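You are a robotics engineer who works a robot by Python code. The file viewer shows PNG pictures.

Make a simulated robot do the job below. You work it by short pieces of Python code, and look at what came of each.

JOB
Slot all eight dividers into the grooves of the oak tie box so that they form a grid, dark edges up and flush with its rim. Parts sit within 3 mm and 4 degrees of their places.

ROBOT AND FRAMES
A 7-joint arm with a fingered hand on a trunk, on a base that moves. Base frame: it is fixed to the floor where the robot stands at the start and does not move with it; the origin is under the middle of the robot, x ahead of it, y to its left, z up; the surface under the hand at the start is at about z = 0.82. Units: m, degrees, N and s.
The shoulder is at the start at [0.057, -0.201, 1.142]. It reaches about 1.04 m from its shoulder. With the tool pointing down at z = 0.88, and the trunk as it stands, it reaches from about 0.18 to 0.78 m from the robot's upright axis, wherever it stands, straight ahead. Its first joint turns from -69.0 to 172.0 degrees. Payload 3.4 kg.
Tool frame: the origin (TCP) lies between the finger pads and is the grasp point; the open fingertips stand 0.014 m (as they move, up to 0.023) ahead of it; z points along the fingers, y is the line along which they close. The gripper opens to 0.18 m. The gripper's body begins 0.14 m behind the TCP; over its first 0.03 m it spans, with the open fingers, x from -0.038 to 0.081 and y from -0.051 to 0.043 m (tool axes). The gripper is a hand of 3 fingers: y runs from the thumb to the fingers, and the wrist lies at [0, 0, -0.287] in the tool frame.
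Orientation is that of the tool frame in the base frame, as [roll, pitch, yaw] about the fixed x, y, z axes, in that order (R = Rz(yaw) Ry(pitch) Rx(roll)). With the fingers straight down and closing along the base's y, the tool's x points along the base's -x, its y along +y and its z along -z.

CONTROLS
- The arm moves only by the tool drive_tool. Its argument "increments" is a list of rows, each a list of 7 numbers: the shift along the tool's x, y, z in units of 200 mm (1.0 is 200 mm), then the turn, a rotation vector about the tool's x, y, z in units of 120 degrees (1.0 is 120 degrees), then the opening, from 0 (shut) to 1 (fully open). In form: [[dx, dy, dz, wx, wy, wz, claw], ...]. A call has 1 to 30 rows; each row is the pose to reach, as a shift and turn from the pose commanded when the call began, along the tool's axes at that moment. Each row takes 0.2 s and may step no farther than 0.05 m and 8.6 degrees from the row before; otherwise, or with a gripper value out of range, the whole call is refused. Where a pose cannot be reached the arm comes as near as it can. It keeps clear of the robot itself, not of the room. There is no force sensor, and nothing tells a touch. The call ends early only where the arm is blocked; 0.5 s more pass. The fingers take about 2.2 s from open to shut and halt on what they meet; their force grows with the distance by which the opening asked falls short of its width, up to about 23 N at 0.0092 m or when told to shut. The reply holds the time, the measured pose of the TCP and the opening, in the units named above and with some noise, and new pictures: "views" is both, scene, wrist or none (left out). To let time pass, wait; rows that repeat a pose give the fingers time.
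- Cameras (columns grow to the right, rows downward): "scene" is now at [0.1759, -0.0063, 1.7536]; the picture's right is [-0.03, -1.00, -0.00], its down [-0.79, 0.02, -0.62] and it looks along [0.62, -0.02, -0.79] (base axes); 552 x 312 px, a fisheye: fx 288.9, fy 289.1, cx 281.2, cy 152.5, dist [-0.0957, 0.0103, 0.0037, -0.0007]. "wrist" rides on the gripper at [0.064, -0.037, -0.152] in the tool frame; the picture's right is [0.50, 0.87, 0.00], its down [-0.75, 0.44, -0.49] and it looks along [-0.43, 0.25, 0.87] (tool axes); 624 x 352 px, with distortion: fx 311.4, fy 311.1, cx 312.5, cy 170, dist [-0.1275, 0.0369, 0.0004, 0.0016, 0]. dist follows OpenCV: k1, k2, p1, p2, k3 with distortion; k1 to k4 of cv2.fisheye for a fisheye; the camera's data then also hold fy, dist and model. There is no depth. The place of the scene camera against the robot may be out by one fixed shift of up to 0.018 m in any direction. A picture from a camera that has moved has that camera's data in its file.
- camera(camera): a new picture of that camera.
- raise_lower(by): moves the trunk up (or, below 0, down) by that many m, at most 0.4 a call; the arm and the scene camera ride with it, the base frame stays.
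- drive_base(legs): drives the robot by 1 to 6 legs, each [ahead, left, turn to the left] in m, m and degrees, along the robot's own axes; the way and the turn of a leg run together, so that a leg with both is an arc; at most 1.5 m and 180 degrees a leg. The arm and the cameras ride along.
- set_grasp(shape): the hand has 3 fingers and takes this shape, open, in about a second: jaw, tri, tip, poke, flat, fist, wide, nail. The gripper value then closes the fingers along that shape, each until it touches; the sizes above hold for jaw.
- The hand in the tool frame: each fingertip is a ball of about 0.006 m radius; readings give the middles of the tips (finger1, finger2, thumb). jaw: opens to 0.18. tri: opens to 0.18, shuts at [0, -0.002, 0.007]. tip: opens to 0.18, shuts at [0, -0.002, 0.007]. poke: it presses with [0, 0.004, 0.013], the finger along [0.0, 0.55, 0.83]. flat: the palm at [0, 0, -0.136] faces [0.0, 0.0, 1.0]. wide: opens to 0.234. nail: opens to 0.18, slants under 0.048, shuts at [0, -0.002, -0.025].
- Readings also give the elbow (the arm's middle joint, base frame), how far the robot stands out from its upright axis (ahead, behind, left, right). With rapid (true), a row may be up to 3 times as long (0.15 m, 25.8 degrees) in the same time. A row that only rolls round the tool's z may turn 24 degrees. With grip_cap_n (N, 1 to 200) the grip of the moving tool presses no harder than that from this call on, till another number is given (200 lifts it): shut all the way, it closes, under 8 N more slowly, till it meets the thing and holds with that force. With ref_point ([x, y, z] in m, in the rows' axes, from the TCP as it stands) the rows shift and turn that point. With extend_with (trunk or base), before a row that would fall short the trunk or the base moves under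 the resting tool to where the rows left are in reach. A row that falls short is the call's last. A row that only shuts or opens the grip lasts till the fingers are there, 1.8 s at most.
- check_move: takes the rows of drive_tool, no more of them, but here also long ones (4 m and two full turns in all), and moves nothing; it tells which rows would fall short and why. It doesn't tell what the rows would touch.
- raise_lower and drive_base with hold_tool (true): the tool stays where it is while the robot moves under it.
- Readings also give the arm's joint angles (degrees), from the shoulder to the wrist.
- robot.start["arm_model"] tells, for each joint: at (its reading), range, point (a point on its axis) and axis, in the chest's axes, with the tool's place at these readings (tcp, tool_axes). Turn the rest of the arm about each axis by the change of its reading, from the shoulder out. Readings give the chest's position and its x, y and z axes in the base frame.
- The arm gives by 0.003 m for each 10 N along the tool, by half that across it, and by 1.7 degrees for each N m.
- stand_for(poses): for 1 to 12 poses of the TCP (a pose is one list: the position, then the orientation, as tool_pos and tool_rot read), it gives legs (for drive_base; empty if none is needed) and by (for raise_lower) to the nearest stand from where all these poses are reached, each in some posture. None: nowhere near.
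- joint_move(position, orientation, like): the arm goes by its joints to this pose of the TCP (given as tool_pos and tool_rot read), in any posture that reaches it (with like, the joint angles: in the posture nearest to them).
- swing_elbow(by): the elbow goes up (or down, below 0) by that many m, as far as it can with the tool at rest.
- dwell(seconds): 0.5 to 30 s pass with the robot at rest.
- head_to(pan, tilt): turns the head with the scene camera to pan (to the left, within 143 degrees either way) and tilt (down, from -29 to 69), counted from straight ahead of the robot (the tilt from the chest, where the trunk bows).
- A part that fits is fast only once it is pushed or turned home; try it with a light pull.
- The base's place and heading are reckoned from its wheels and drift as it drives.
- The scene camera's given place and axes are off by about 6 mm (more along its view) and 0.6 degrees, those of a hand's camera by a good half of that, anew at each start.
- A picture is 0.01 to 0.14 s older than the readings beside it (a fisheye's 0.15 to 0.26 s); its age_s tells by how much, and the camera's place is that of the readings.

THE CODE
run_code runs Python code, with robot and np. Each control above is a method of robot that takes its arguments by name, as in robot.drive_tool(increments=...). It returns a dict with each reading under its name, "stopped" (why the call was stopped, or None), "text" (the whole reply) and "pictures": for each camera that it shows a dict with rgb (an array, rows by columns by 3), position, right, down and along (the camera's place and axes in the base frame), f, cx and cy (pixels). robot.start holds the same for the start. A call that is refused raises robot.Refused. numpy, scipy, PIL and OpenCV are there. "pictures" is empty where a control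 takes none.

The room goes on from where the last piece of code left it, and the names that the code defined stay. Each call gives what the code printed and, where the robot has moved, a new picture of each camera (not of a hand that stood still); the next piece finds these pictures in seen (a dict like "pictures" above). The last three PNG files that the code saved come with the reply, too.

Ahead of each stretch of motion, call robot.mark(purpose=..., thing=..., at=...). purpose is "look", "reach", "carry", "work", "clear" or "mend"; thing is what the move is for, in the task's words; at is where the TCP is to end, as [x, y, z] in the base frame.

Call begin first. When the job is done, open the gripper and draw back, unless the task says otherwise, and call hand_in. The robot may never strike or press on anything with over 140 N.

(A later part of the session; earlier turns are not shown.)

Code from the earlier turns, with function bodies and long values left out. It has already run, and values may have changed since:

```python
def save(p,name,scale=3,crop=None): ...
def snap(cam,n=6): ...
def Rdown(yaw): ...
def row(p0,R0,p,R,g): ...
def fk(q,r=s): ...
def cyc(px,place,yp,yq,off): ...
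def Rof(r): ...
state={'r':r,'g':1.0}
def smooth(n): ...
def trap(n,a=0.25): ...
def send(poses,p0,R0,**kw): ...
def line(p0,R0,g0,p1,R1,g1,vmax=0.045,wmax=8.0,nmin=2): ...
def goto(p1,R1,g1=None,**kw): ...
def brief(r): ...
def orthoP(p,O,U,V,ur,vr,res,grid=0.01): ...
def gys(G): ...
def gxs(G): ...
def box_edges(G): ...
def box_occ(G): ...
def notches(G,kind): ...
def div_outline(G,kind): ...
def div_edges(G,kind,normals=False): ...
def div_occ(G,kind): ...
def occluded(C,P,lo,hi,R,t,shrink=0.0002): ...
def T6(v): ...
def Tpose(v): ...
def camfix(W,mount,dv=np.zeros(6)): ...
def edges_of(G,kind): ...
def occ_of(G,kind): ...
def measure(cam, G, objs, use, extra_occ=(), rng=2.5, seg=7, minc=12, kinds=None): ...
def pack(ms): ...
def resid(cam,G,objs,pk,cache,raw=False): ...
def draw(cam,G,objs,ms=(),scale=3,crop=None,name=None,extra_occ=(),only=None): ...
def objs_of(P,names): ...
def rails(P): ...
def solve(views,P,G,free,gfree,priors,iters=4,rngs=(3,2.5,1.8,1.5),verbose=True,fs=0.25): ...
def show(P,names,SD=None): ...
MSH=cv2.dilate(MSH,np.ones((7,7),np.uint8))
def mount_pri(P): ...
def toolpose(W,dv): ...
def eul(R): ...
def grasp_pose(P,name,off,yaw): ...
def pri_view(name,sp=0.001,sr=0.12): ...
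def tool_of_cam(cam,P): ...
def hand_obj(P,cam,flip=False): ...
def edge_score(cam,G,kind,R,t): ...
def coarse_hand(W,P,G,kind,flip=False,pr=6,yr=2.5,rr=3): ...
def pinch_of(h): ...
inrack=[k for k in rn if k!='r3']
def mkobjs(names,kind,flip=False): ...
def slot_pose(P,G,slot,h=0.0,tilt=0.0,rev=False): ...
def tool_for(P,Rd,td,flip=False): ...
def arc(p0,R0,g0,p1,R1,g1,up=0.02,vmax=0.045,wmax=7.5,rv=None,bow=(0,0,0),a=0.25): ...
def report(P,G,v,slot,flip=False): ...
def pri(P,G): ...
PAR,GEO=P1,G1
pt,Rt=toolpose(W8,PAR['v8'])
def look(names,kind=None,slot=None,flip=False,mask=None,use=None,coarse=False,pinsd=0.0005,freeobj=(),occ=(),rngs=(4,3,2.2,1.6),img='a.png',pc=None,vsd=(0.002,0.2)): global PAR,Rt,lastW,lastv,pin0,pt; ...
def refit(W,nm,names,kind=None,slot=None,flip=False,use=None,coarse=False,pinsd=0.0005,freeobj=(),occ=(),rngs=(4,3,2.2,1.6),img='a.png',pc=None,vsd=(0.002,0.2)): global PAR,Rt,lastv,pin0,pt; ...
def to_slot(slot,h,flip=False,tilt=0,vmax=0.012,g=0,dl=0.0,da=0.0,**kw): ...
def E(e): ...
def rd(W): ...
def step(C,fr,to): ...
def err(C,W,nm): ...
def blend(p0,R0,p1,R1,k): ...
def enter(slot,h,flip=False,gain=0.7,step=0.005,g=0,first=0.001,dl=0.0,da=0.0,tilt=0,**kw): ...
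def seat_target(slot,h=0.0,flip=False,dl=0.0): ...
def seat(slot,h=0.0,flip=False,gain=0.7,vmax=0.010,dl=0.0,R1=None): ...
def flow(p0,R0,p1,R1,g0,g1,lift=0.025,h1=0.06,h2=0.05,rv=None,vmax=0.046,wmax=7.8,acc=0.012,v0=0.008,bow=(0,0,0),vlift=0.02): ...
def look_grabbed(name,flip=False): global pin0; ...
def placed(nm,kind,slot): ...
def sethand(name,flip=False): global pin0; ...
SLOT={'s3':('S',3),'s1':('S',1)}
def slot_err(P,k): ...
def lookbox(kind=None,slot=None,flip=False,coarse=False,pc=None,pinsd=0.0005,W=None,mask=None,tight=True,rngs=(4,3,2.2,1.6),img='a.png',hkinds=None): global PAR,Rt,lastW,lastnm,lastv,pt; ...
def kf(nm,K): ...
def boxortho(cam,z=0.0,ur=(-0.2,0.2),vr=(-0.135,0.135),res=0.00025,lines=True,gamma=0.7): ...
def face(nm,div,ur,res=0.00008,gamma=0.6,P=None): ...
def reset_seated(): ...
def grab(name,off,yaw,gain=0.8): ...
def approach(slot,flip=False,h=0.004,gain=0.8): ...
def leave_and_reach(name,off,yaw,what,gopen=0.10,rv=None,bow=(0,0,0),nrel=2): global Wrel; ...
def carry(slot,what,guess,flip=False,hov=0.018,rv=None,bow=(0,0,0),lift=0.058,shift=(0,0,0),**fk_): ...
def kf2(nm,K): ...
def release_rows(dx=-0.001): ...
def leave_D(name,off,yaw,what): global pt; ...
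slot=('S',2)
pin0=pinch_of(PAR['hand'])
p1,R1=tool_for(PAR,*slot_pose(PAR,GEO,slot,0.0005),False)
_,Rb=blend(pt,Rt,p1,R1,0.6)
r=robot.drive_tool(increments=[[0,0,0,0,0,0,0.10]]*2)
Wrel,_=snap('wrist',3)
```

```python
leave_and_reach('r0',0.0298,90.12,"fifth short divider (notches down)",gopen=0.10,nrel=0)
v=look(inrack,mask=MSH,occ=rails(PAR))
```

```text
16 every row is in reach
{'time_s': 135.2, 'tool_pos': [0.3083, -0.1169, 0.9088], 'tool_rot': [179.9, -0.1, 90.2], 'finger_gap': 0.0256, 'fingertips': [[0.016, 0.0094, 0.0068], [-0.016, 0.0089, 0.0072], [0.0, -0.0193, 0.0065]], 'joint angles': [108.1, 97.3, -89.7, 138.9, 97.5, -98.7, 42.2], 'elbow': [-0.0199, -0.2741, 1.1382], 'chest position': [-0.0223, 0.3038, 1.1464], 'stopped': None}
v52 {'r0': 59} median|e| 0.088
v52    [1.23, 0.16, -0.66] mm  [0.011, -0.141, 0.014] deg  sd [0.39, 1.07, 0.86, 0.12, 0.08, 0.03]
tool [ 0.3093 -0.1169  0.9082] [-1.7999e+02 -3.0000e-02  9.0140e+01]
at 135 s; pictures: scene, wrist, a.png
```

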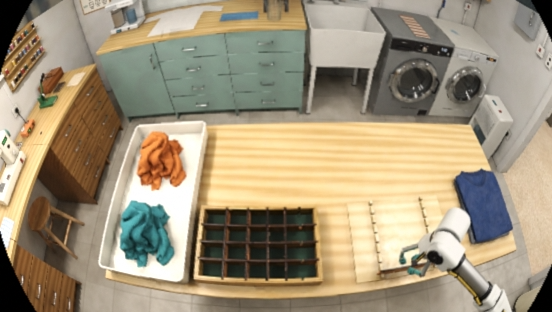

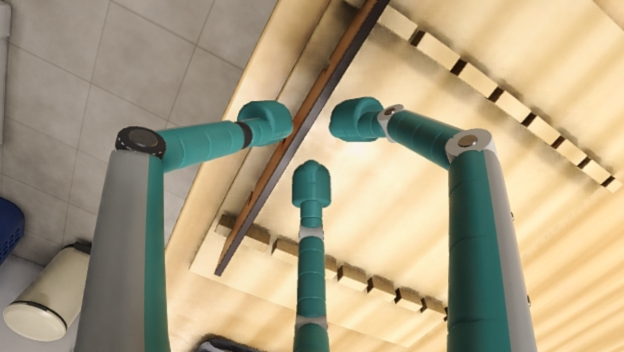

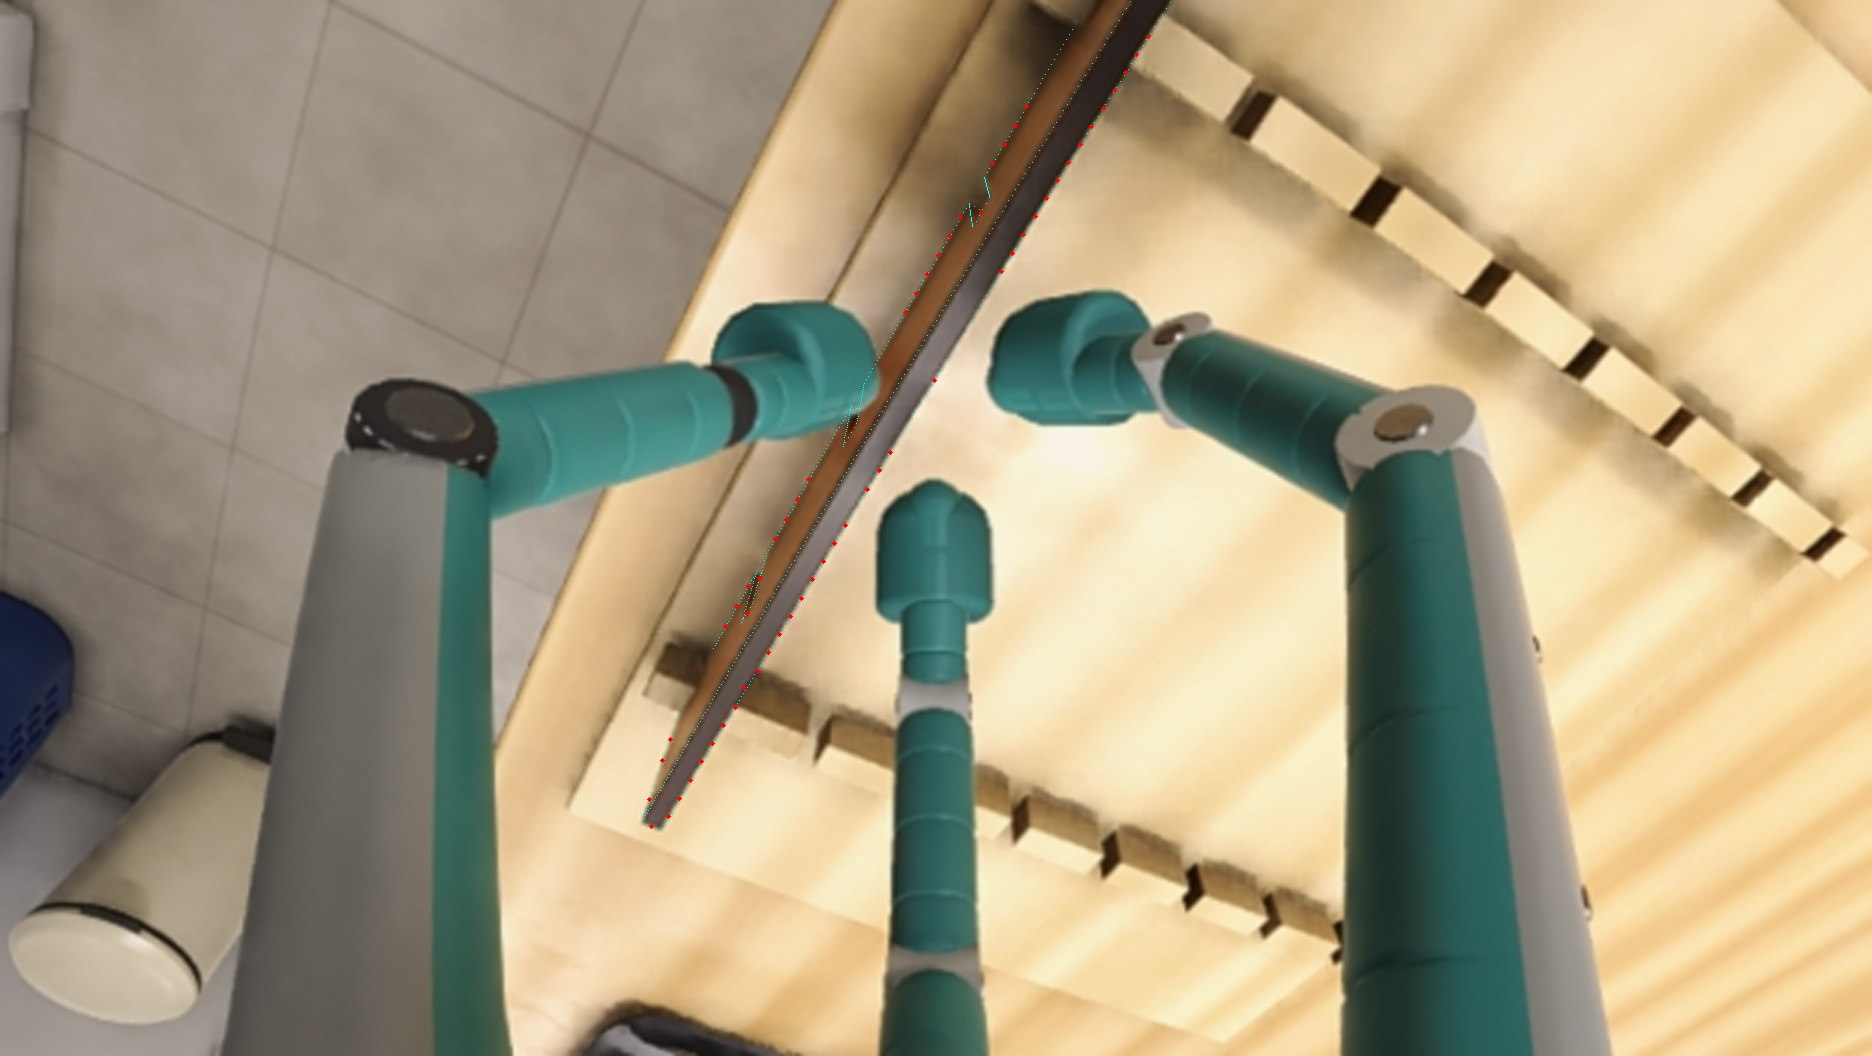

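```python
grab('r0',0.0298,90.12)
look_grabbed('r0')
print(np.round(pin0*1e3,2))
```

```text
{'time_s': 137.6, 'tool_pos': [0.3079, -0.1184, 0.8733], 'tool_rot': [179.9, -0.1, 90.2], 'finger_gap': 0.0128, 'fingertips': [[0.0028, 0.0037, 0.0043], [-0.0041, 0.0041, 0.0035], [-0.0001, -0.0087, 0.0056]], 'joint angles': [104.0, 98.0, -92.8, 139.6, 92.3, -93.6, 41.8], 'elbow': [-0.0258, -0.2761, 1.1399], 'chest position': [-0.0223, 0.3038, 1.1464], 'stopped': None}
v53 {'r0': 63} median|e| 0.066
v53    [1.17, 0.64, -0.65] mm  [-0.009, -0.02, 0.02] deg  sd [0.89, 0.89, 1.07, 0.13, 0.13, 0.12]
r0     [304.91, -147.59, 876.43] mm  [-0.07, -0.442, 90.119] deg  sd [0.86, 0.86, 1.07, 0.17, 0.3, 0.14]
tool [ 0.3076 -0.1167  0.8726] [-1.800e+02 -4.000e-02  9.028e+01]
hand   [-30.84, -2.83, -3.2] mm  [-0.074, 0.401, 0.159] deg
[30.78 -0.27  9.41]
at 138 s; pictures: scene, wrist, a.png
```

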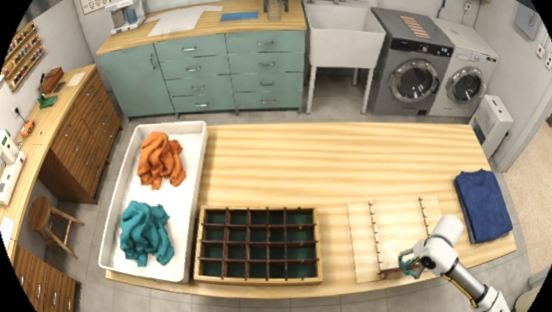

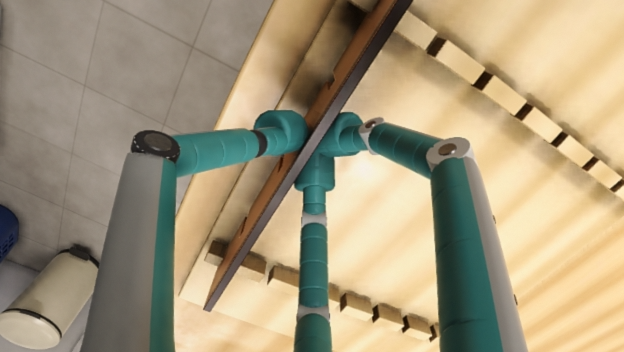

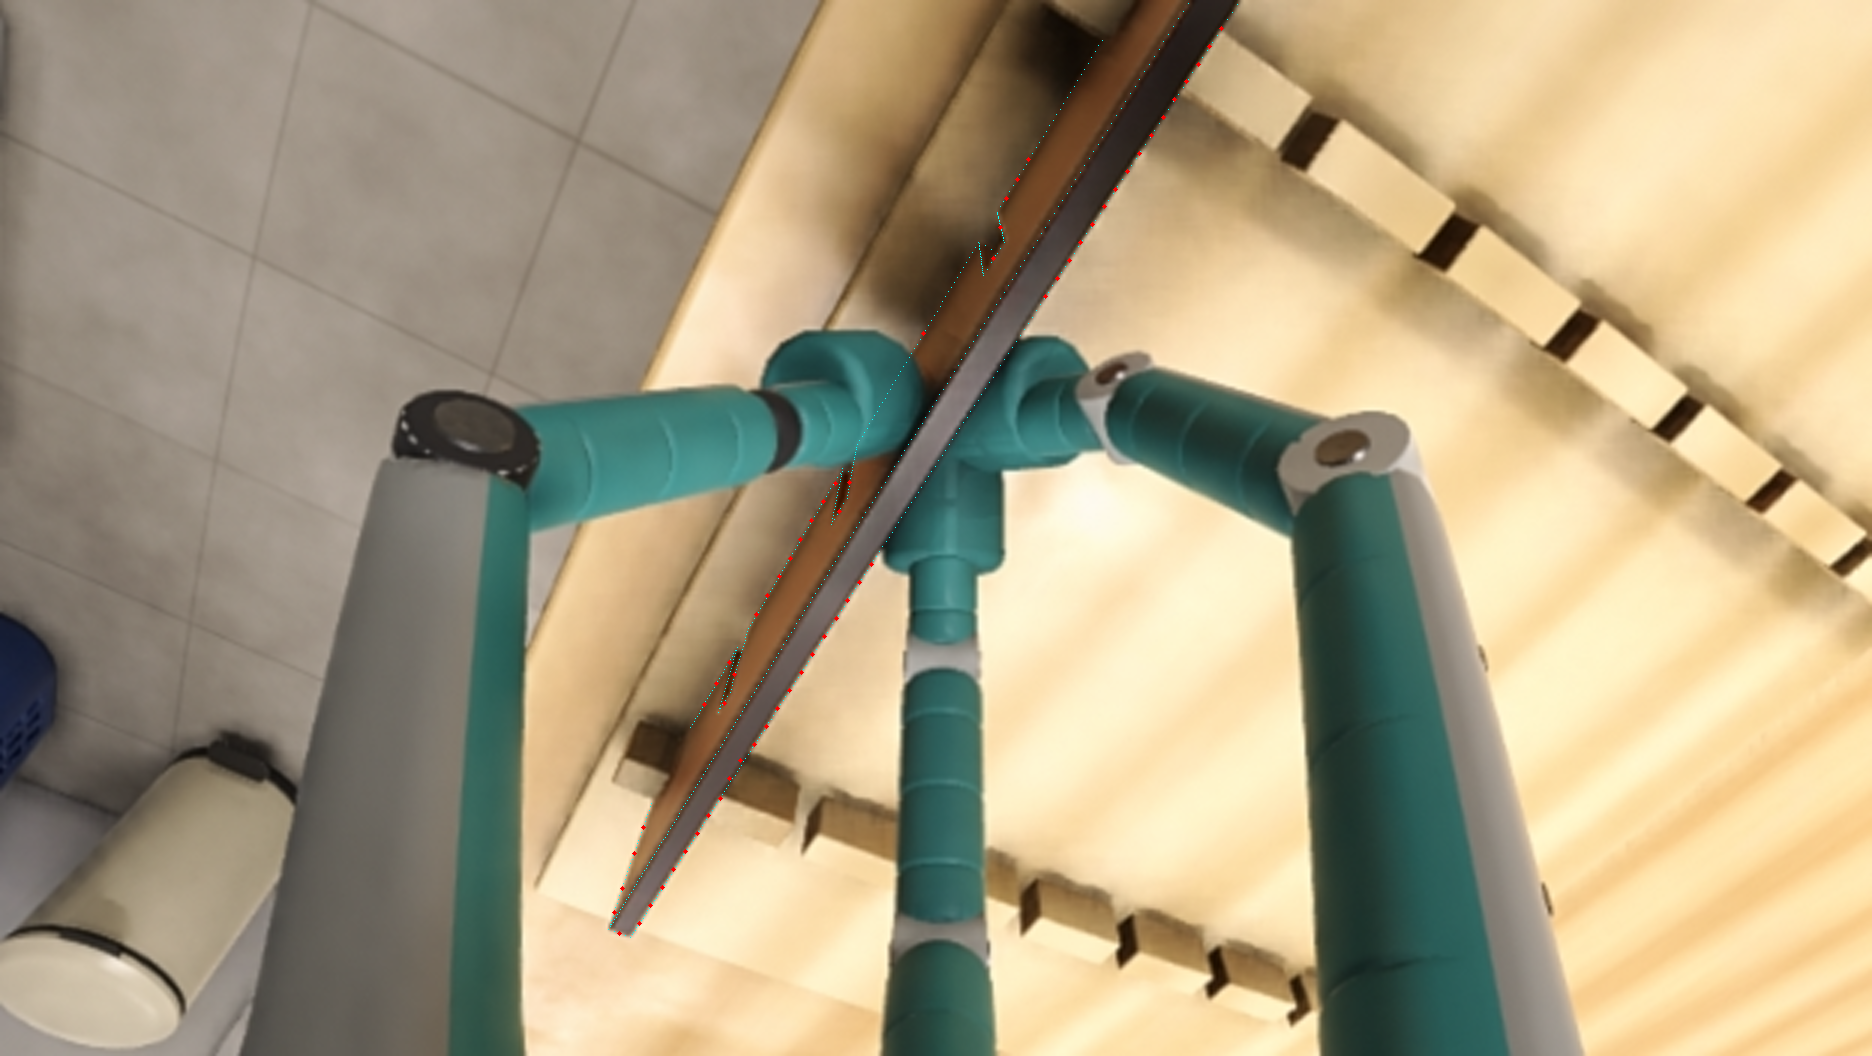

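```python
slot=('S',0)
carry(slot,"fifth short divider (notches down)",[0.5,2.2,-0.6],hov=0.02)
inrack.remove('r0')
v=lookbox('D',slot,coarse=True,pc=dict(pr=4,yr=3.5,rr=2),pinsd=0.0007,hkinds=kf)
```

```text
18 every row is in reach
{'time_s': 141.8, 'tool_pos': [0.4007, 0.2352, 0.9433], 'tool_rot': [179.4, 2.4, 179.1], 'finger_gap': 0.0127, 'fingertips': [[0.0028, 0.0037, 0.0043], [-0.0041, 0.0041, 0.0035], [-0.0001, -0.0086, 0.0042]], 'joint angles': [107.5, 41.9, -84.9, 133.4, 101.2, -93.3, 3.4], 'elbow': [0.2989, -0.1218, 1.2009], 'chest position': [-0.0198, 0.3066, 1.1443], 'stopped': None}
coarse [-1.  0.  1.]
v54 {'l1': 19, 'l0': 34, 's3': 20, 'box': 117, 's1': 17, 'hand': 66, 's2': 30, 'l2': 17, 's4': 19} median|e| 0.051
v54    [-0.42, 0.71, 0.59] mm  [-0.007, -0.012, 0.03] deg  sd [0.15, 0.09, 0.15, 0.02, 0.03, 0.01]
hand   [-31.24, -2.78, -2.45] mm  [0.263, 2.155, 0.455] deg  sd [0.16, 0.09, 0.34, 0.07, 0.15, 0.04]
   s3 along/across/up [-0.51  0.16 -0.01] [0.03 0.   0.  ]
   s1 along/across/up [-0.05  0.38 -0.02] [0.02 0.   0.03]
   l0 along/across/up [-0.15  0.52 -0.02] [ 0.01 -0.   -0.06]
   l1 along/across/up [ 1.96 -0.12  0.07] [-0.01 -0.   -0.03]
   l2 along/across/up [-0.47 -0.24  0.04] [-0.05  0.    0.01]
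   s4 along/across/up [ 0.    0.05 -0.01] [ 0.01 -0.01 -0.05]
   s2 along/across/up [ 0.28  0.27 -0.04] [-0.1  -0.   -0.01]
tool [0.3985 0.2355 0.9434] [179.52   2.53 179.05]
pinch [30.9  -0.43  9.62] [30.78 -0.3   9.41]
  seen end bottom   along -1.70  across 3.03  above rim 20.25
  other end bottom  along -1.76  across -2.09  above rim 18.58
  seen end top      along -1.37  across 3.23  above rim 69.63
  other end top     along -1.43  across -1.89  above rim 67.96
  rel. angles [-0.24  0.37 -1.15]
at 142 s; pictures: scene, wrist, a.png
```

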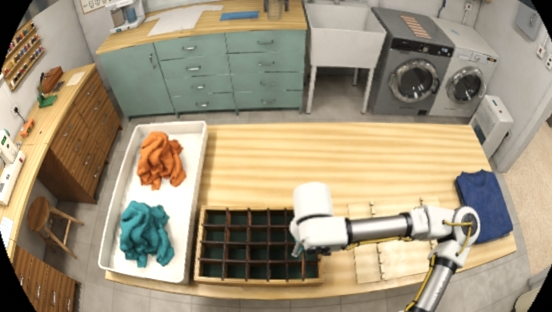

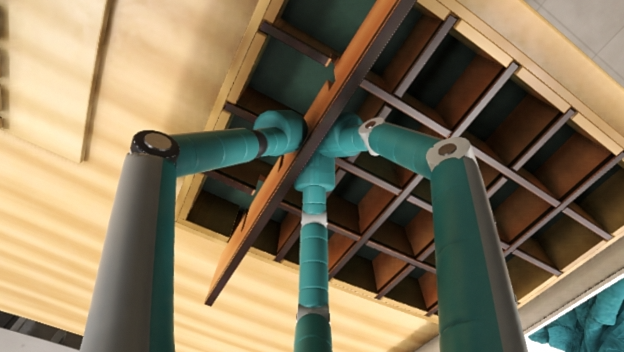

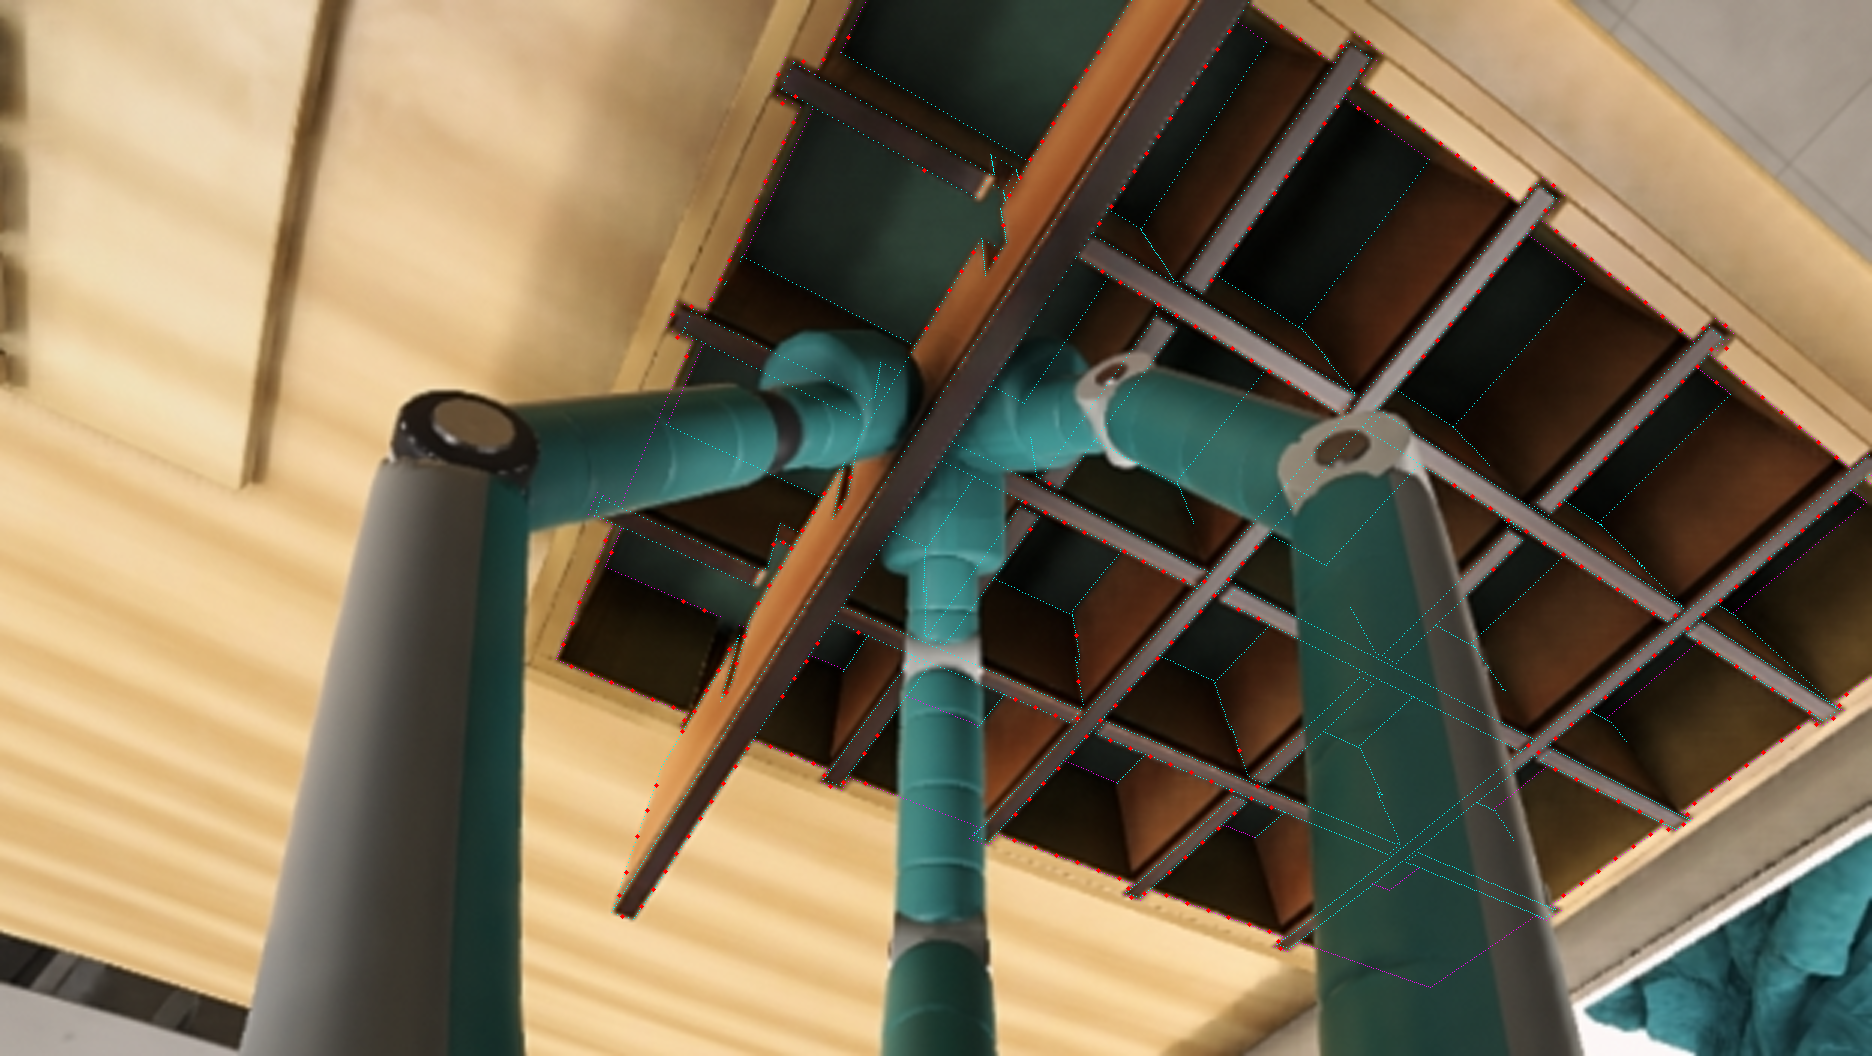

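```python
pin0=pinch_of(PAR['hand']); approach(slot,gain=0.9)
v=lookbox('D',slot,hkinds=kf,rngs=(3.5,2.5,1.8,1.6))
```

```text
{'time_s': 142.8, 'tool_pos': [0.3971, 0.2365, 0.9269], 'tool_rot': [179.9, 2.0, -180.0], 'finger_gap': 0.0127, 'fingertips': [[0.0028, 0.0037, 0.0043], [-0.0041, 0.0041, 0.0035], [-0.0001, -0.0086, 0.0042]], 'joint angles': [106.0, 41.7, -85.9, 133.6, 99.6, -92.8, 2.6], 'elbow': [0.3034, -0.1244, 1.1905], 'chest position': [-0.0199, 0.3066, 1.1443], 'stopped': None}
v55 {'l1': 20, 'l0': 34, 's3': 23, 'box': 120, 's1': 23, 'hand': 73, 's2': 30, 'l2': 21, 's4': 18} median|e| 0.056
v55    [0.03, 0.1, 0.8] mm  [0.038, 0.064, -0.113] deg  sd [0.14, 0.08, 0.14, 0.02, 0.03, 0.01]
hand   [-31.23, -2.77, -2.49] mm  [0.264, 2.185, 0.442] deg  sd [0.14, 0.07, 0.26, 0.06, 0.13, 0.03]
   s3 along/across/up [-0.57  0.1   0.  ] [ 0.02 -0.   -0.04]
   s1 along/across/up [-0.12  0.41 -0.03] [ 0.02 -0.   -0.  ]
   l0 along/across/up [-0.08  0.48 -0.02] [ 0.01 -0.   -0.05]
   l1 along/across/up [ 1.96 -0.13  0.08] [-0.01 -0.    0.  ]
   l2 along/across/up [ 0.2  -0.3   0.07] [0.32 0.01 0.04]
   s4 along/across/up [-0.   -0.01  0.  ] [-0.   -0.01 -0.09]
   s2 along/across/up [ 0.27  0.25 -0.04] [-0.09 -0.   -0.02]
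tool [0.3973 0.2355 0.9284] [179.91   1.91 179.97]
pinch [30.88 -0.42  9.68] [30.9  -0.43  9.62]
  seen end bottom   along -0.10  across 0.81  above rim 3.53
  other end bottom  along -0.10  across -0.20  above rim 4.74
  seen end top      along -0.34  across 0.68  above rim 52.91
  other end top     along -0.34  across -0.34  above rim 54.13
  rel. angles [ 0.16 -0.27 -0.23]
at 143 s; pictures: scene, wrist, a.png
```

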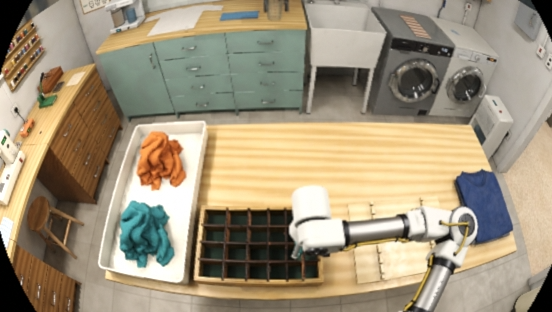

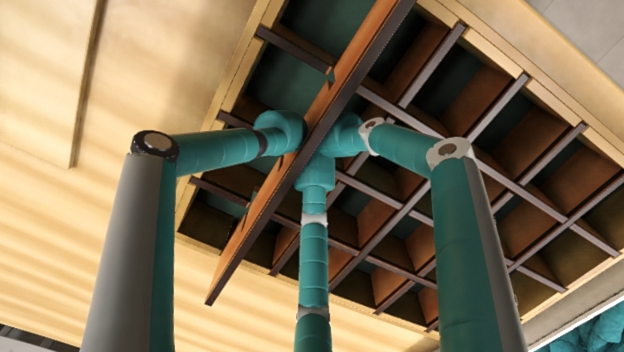

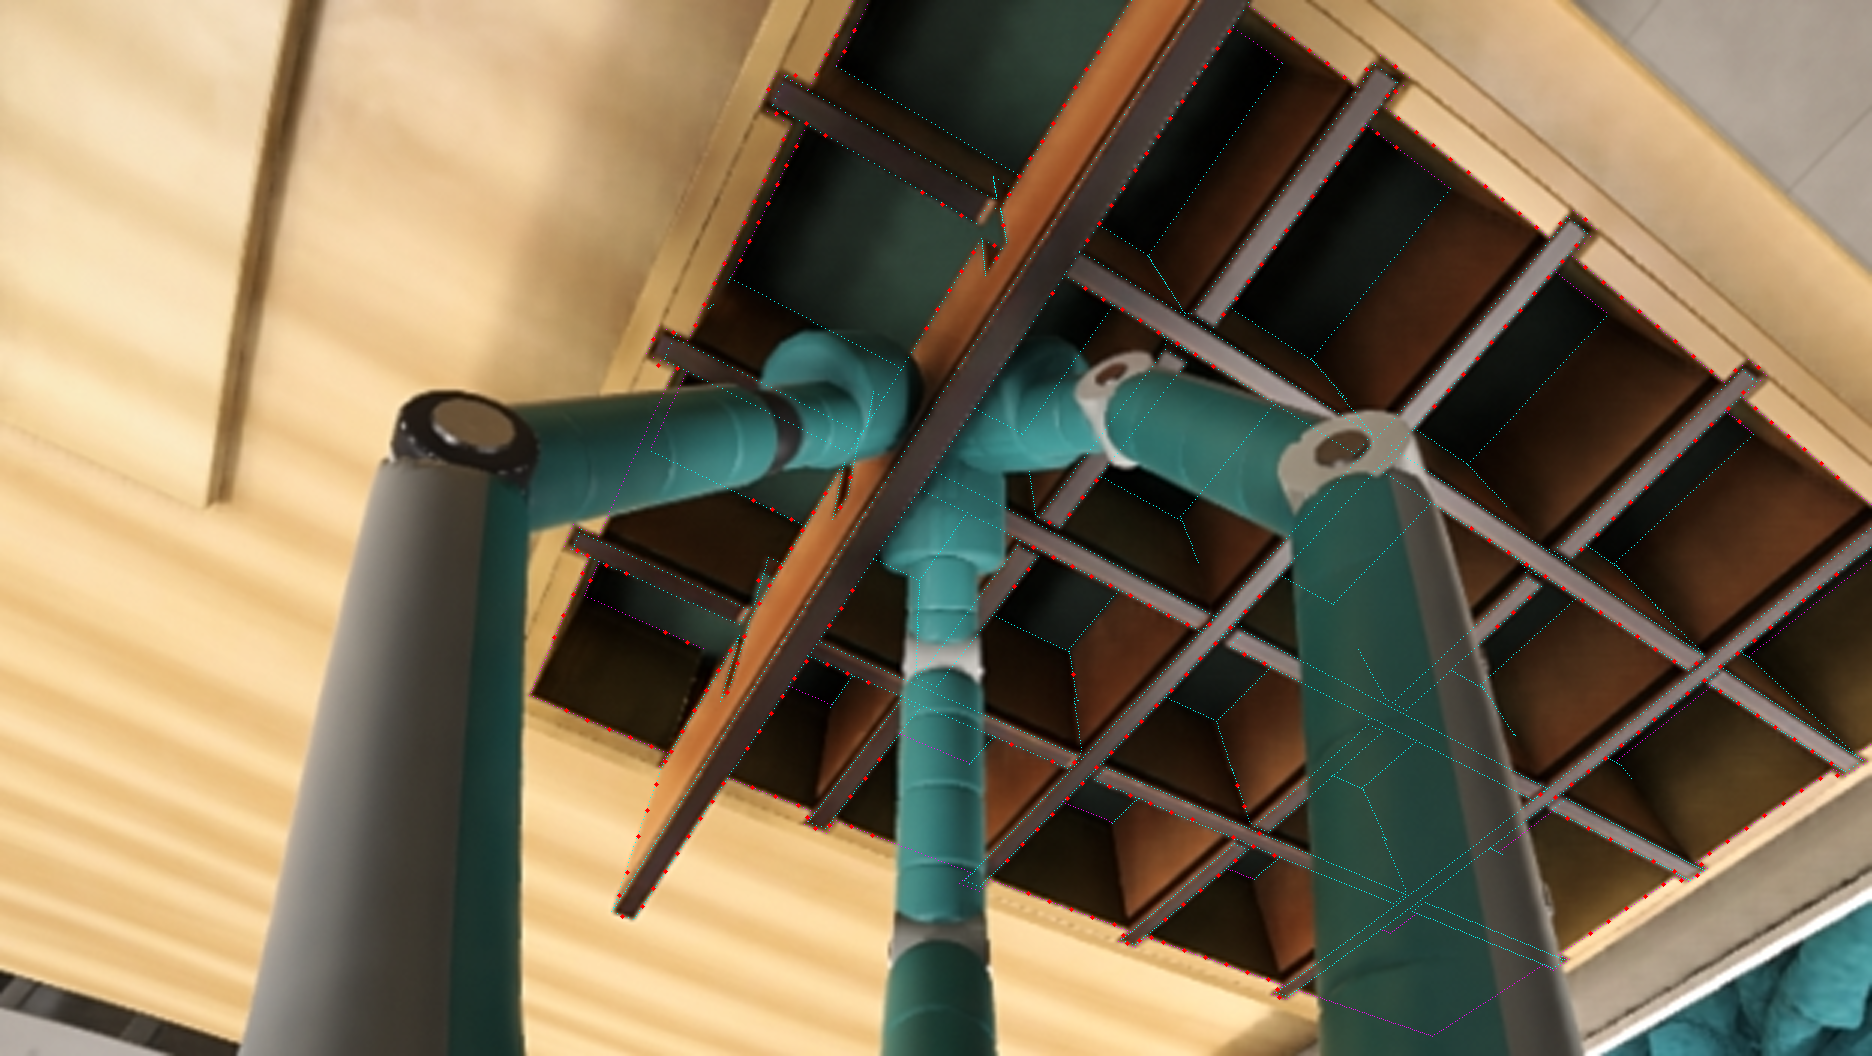

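```python
enter(slot,GEO['H']-0.018,step=0.006,gain=0.5,first=0.001)
v=lookbox('D',slot,coarse=True,pc=dict(pr=4,yr=0.75,rr=2),rngs=(3,2.2,1.8,1.6),hkinds=kf)
```

```text
{'time_s': 144.3, 'tool_pos': [0.3986, 0.2352, 0.9057], 'tool_rot': [179.9, 2.0, -180.0], 'finger_gap': 0.0127, 'fingertips': [[0.0028, 0.0037, 0.0043], [-0.0041, 0.0041, 0.0035], [-0.0001, -0.0086, 0.0042]], 'joint angles': [103.6, 41.7, -87.6, 134.2, 96.1, -91.7, 3.0], 'elbow': [0.3049, -0.1193, 1.1814], 'chest position': [-0.0199, 0.3066, 1.1443], 'stopped': None}
coarse [0. 0. 0.]
v56 {'l1': 22, 'l0': 36, 's3': 25, 'box': 108, 's1': 26, 'hand': 66, 's2': 32, 'l2': 23, 's4': 18} median|e| 0.059
v56    [-0.15, 0.59, 0.41] mm  [-0.056, -0.021, -0.029] deg  sd [0.11, 0.06, 0.11, 0.01, 0.03, 0.01]
hand   [-31.28, -2.68, -2.48] mm  [0.328, 2.29, 0.35] deg  sd [0.18, 0.07, 0.26, 0.07, 0.13, 0.03]
   s3 along/across/up [-0.51 -0.04  0.03] [ 0.14 -0.01 -0.07]
   s1 along/across/up [-0.12  0.39 -0.03] [0.03 0.   0.  ]
   l0 along/across/up [ 0.13  0.44 -0.05] [ 0.1   0.   -0.06]
   l1 along/across/up [ 2.1  -0.18  0.1 ] [-0.01 -0.   -0.  ]
   l2 along/across/up [ 1.05 -0.47  0.06] [0.49 0.01 0.04]
   s4 along/across/up [-0.   -0.01  0.  ] [-0.   -0.01 -0.08]
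   s2 along/across/up [ 0.14  0.17 -0.03] [-0.05 -0.   -0.03]
tool [0.3974 0.2363 0.9058] [179.92   1.9  179.95]
pinch [30.91 -0.46  9.73] [30.9  -0.43  9.62]
  seen end bottom   along -0.12  across -0.10  above rim -19.39
  other end bottom  along -0.13  across -0.78  above rim -17.63
  seen end top      along -0.47  across -0.31  above rim 29.99
  other end top     along -0.47  across -0.99  above rim 31.76
  rel. angles [ 0.24 -0.4  -0.15]
at 144 s; pictures: scene, wrist, a.png
```

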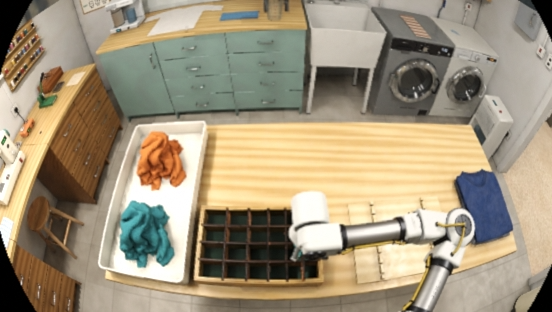

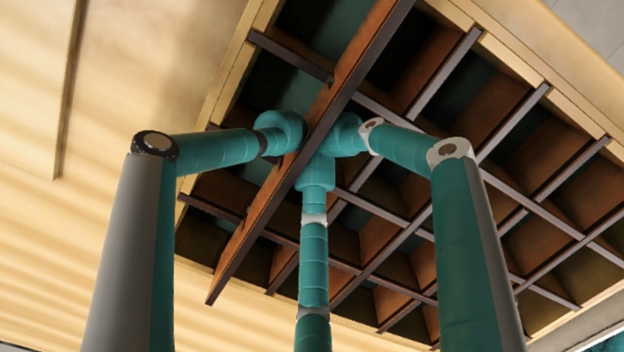

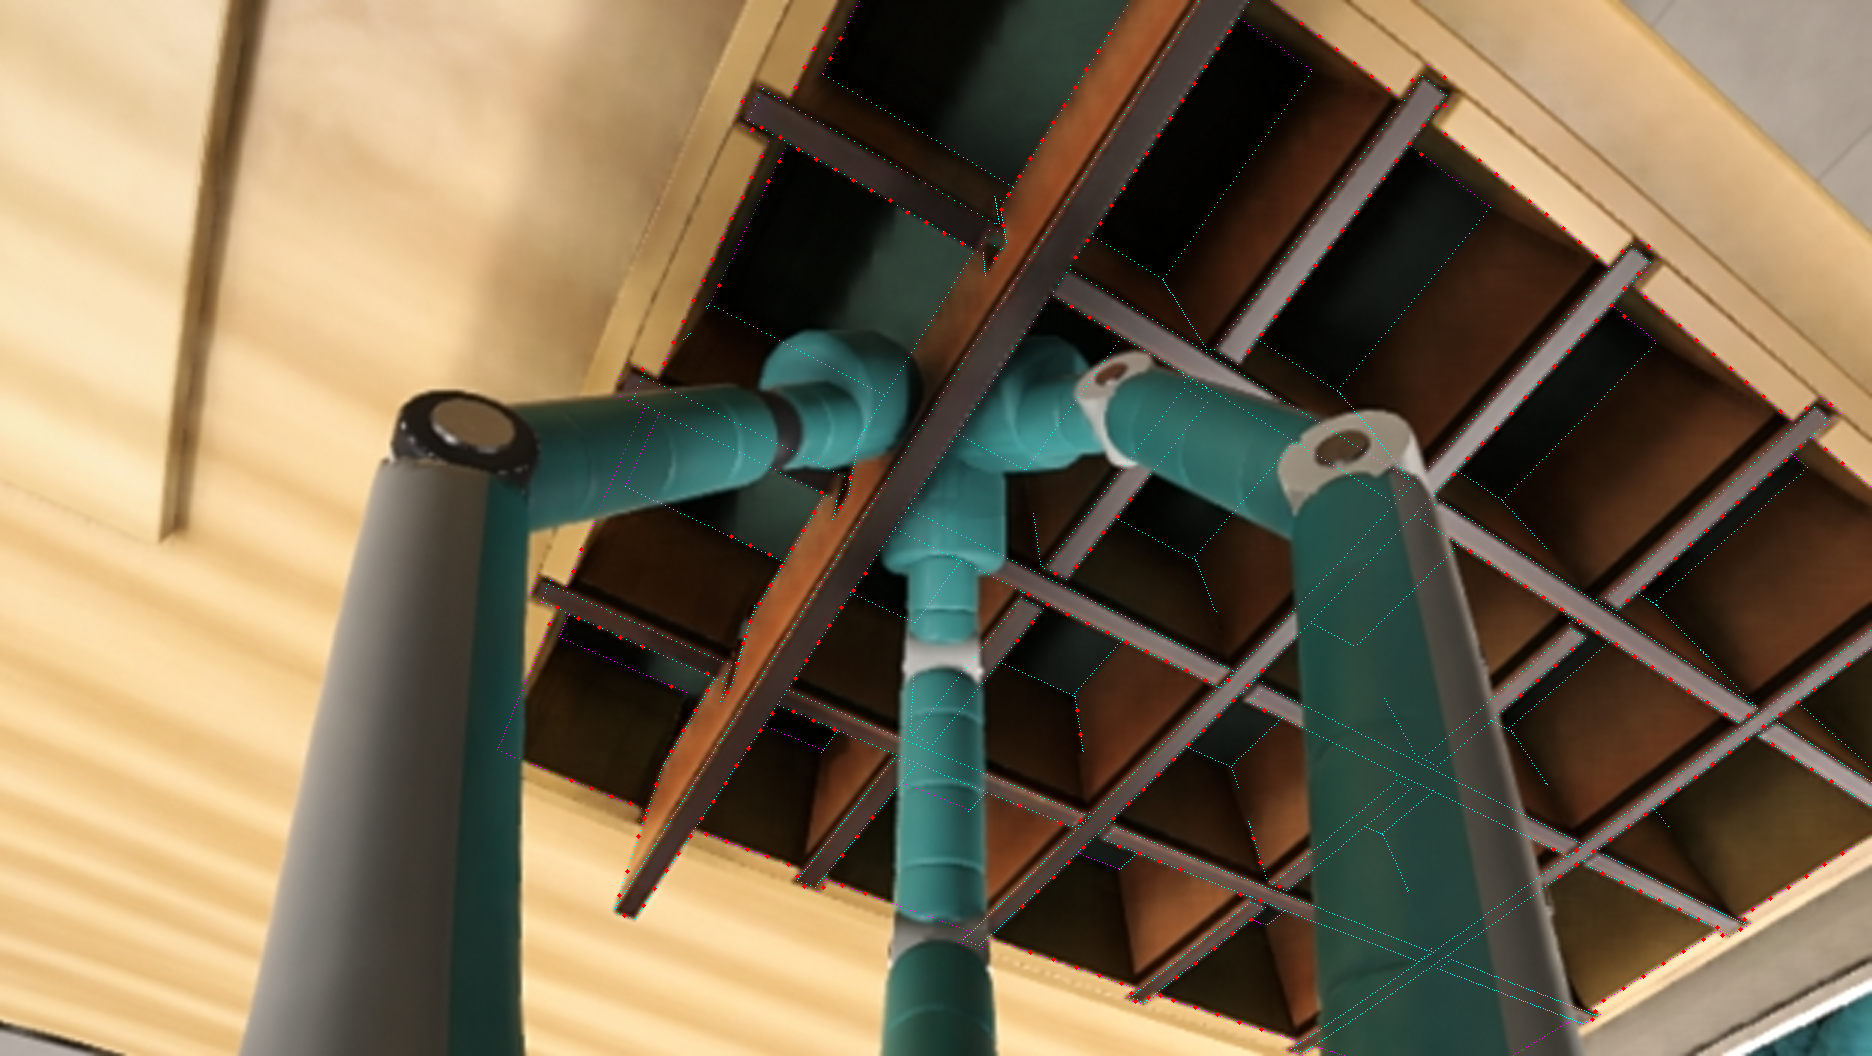

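```python
p1,R1=tool_for(PAR,*slot_pose(PAR,GEO,slot,0.0005),False)
_,Rb=blend(pt,Rt,p1,R1,0.5)
seat(slot,0.0005,gain=0.6,vmax=0.007,R1=Rb)
v=lookbox('D',slot,hkinds=kf2,rngs=(3,2.2,1.8,1.6))
```

```text
move [ -0.2  -0.4 -30.6]
{'time_s': 145.9, 'tool_pos': [0.3984, 0.2346, 0.8745], 'tool_rot': [179.9, 2.0, -180.0], 'finger_gap': 0.0127, 'fingertips': [[0.0031, 0.005, 0.0039], [-0.0041, 0.0056, 0.0044], [-0.0001, -0.0086, 0.0042]], 'joint angles': [100.4, 42.1, -89.9, 134.9, 91.3, -90.1, 3.1], 'elbow': [0.3063, -0.1226, 1.1574], 'chest position': [-0.0199, 0.3067, 1.1443], 'stopped': None}
v57 {'l1': 28, 'l0': 34, 's3': 18, 'box': 83, 's1': 33, 'hand': 40, 's2': 38, 'l2': 24, 's4': 14} median|e| 0.064
v57    [-0.24, 0.6, 0.97] mm  [0.001, 0.144, -0.048] deg  sd [0.11, 0.06, 0.12, 0.02, 0.03, 0.02]
hand   [-31.2, -2.53, -2.89] mm  [0.238, 1.49, 0.399] deg  sd [0.37, 0.12, 0.43, 0.34, 0.63, 0.16]
   s3 along/across/up [-0.52 -0.12  0.05] [ 0.04 -0.01 -0.08]
   s1 along/across/up [-0.24  0.32 -0.02] [0.03 0.   0.03]
   l0 along/across/up [ 0.14  0.39 -0.01] [-0.   -0.   -0.02]
   l1 along/across/up [ 2.05 -0.21  0.11] [-0.02  0.    0.04]
   l2 along/across/up [-0.41 -0.61  0.1 ] [-0.07  0.01  0.05]
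   s4 along/across/up [-0. -0.  0.] [-0.   -0.01 -0.04]
   s2 along/across/up [ 0.1  -0.11  0.01] [-0.09 -0.   -0.02]
tool [0.3975 0.2351 0.8754] [179.94   1.87 179.97]
pinch [30.95 -0.65  9.7 ] [30.9  -0.43  9.62]
  seen end bottom   along -0.84  across 0.94  above rim -47.63
  other end bottom  along -0.85  across 0.12  above rim -49.33
  seen end top      along -0.51  across 0.80  above rim 1.75
  other end top     along -0.52  across -0.03  above rim 0.05
  rel. angles [ 0.16  0.38 -0.18]
at 146 s; pictures: scene, wrist, a.png
```

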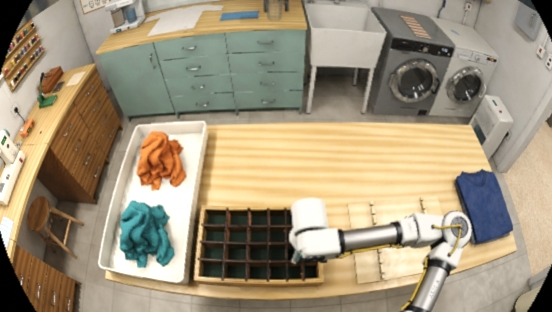

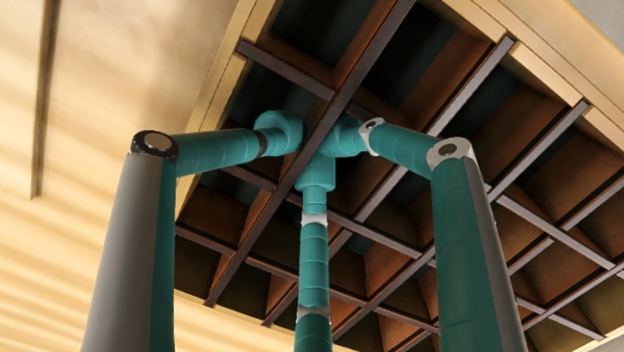

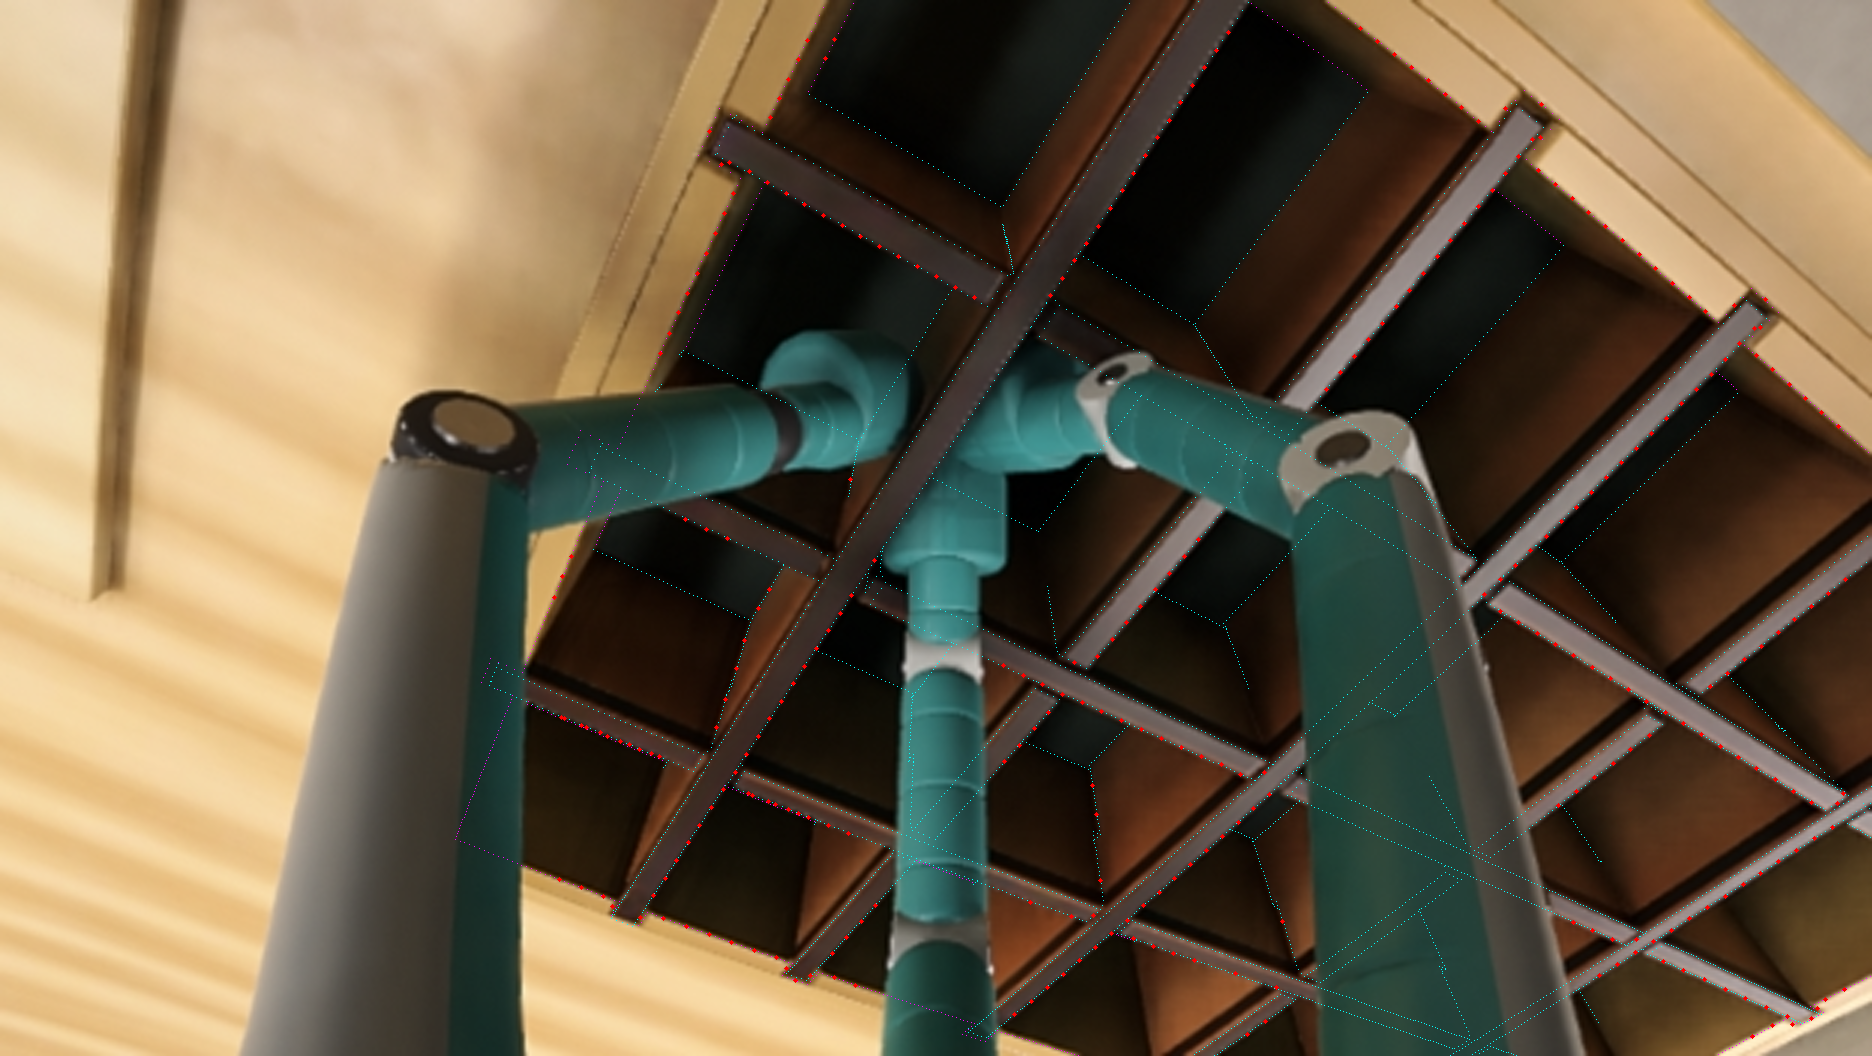

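```python
placed('s0','D',('S',0)); SLOT['s0']=('S',0)
pend=np.array([0.33,0.21,1.06]);Rend=Rdown(180)
path=flow(pt,Rt,pend,Rend,0.10,1.0,lift=0.03,h1=0.05,h2=-0.04)
# keep the fingers narrow till they are well above the rim, then open smoothly
zs=np.array([q[0][2] for q in path]);u=np.clip((zs-(pt[2]+0.035))/(pend[2]-pt[2]-0.035),0,1)
path=[(q[0],q[1],0.10+0.90*float(w)) for q,w in zip(path,u)]
for q in path: print(np.round(q[0],3),round(q[2],2))
c=robot.check_move(increments=[row(pt,Rt,*q) for q in path])['text'];print(c.split('\n')[0]);assert 'every row' in c
robot.mark(purpose="clear",thing="last divider, just seated",at=[float(x) for x in pend])
r=robot.drive_tool(increments=[[0,0,0,0,0,0,0.10]]*2);state['r']=r;state['g']=0.10;print('released',r['finger_gap'],r['fingertips'])
Wrel,_=snap('wrist',3);save(Wrel,'b.png',3)
assert r['finger_gap']>0.0155
r=send(path,pt,Rt);brief(r)
Wf,_=snap('wrist',6);save(Wf,'c.png',3)
```

```text
[0.398 0.235 0.888] 0.1
[0.397 0.235 0.908] 0.1
[0.392 0.233 0.932] 0.23
[0.377 0.227 0.965] 0.43
[0.355 0.219 1.   ] 0.64
[0.339 0.213 1.029] 0.81
[0.331 0.211 1.049] 0.93
[0.33 0.21 1.06] 1.0
every row is in reach
released 0.0194 [[0.0061, 0.0063, 0.0049], [-0.0057, 0.0063, 0.004], [0.0007, -0.0106, 0.0054]]
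{'time_s': 149.6, 'tool_pos': [0.3279, 0.2088, 1.0591], 'tool_rot': [179.9, 0.5, -179.9], 'finger_gap': 0.1142, 'fingertips': [[0.0538, 0.0312, 0.0075], [-0.0543, 0.0317, 0.0074], [0.0001, -0.0644, 0.0081]], 'joint angles': [119.2, 45.4, -72.9, 135.2, 124.3, -100.8, 5.7], 'elbow': [0.264, -0.1369, 1.2642], 'chest position': [-0.0221, 0.3072, 1.1471], 'stopped': None}
at 150 s; pictures: scene, wrist, b.png, c.png
```

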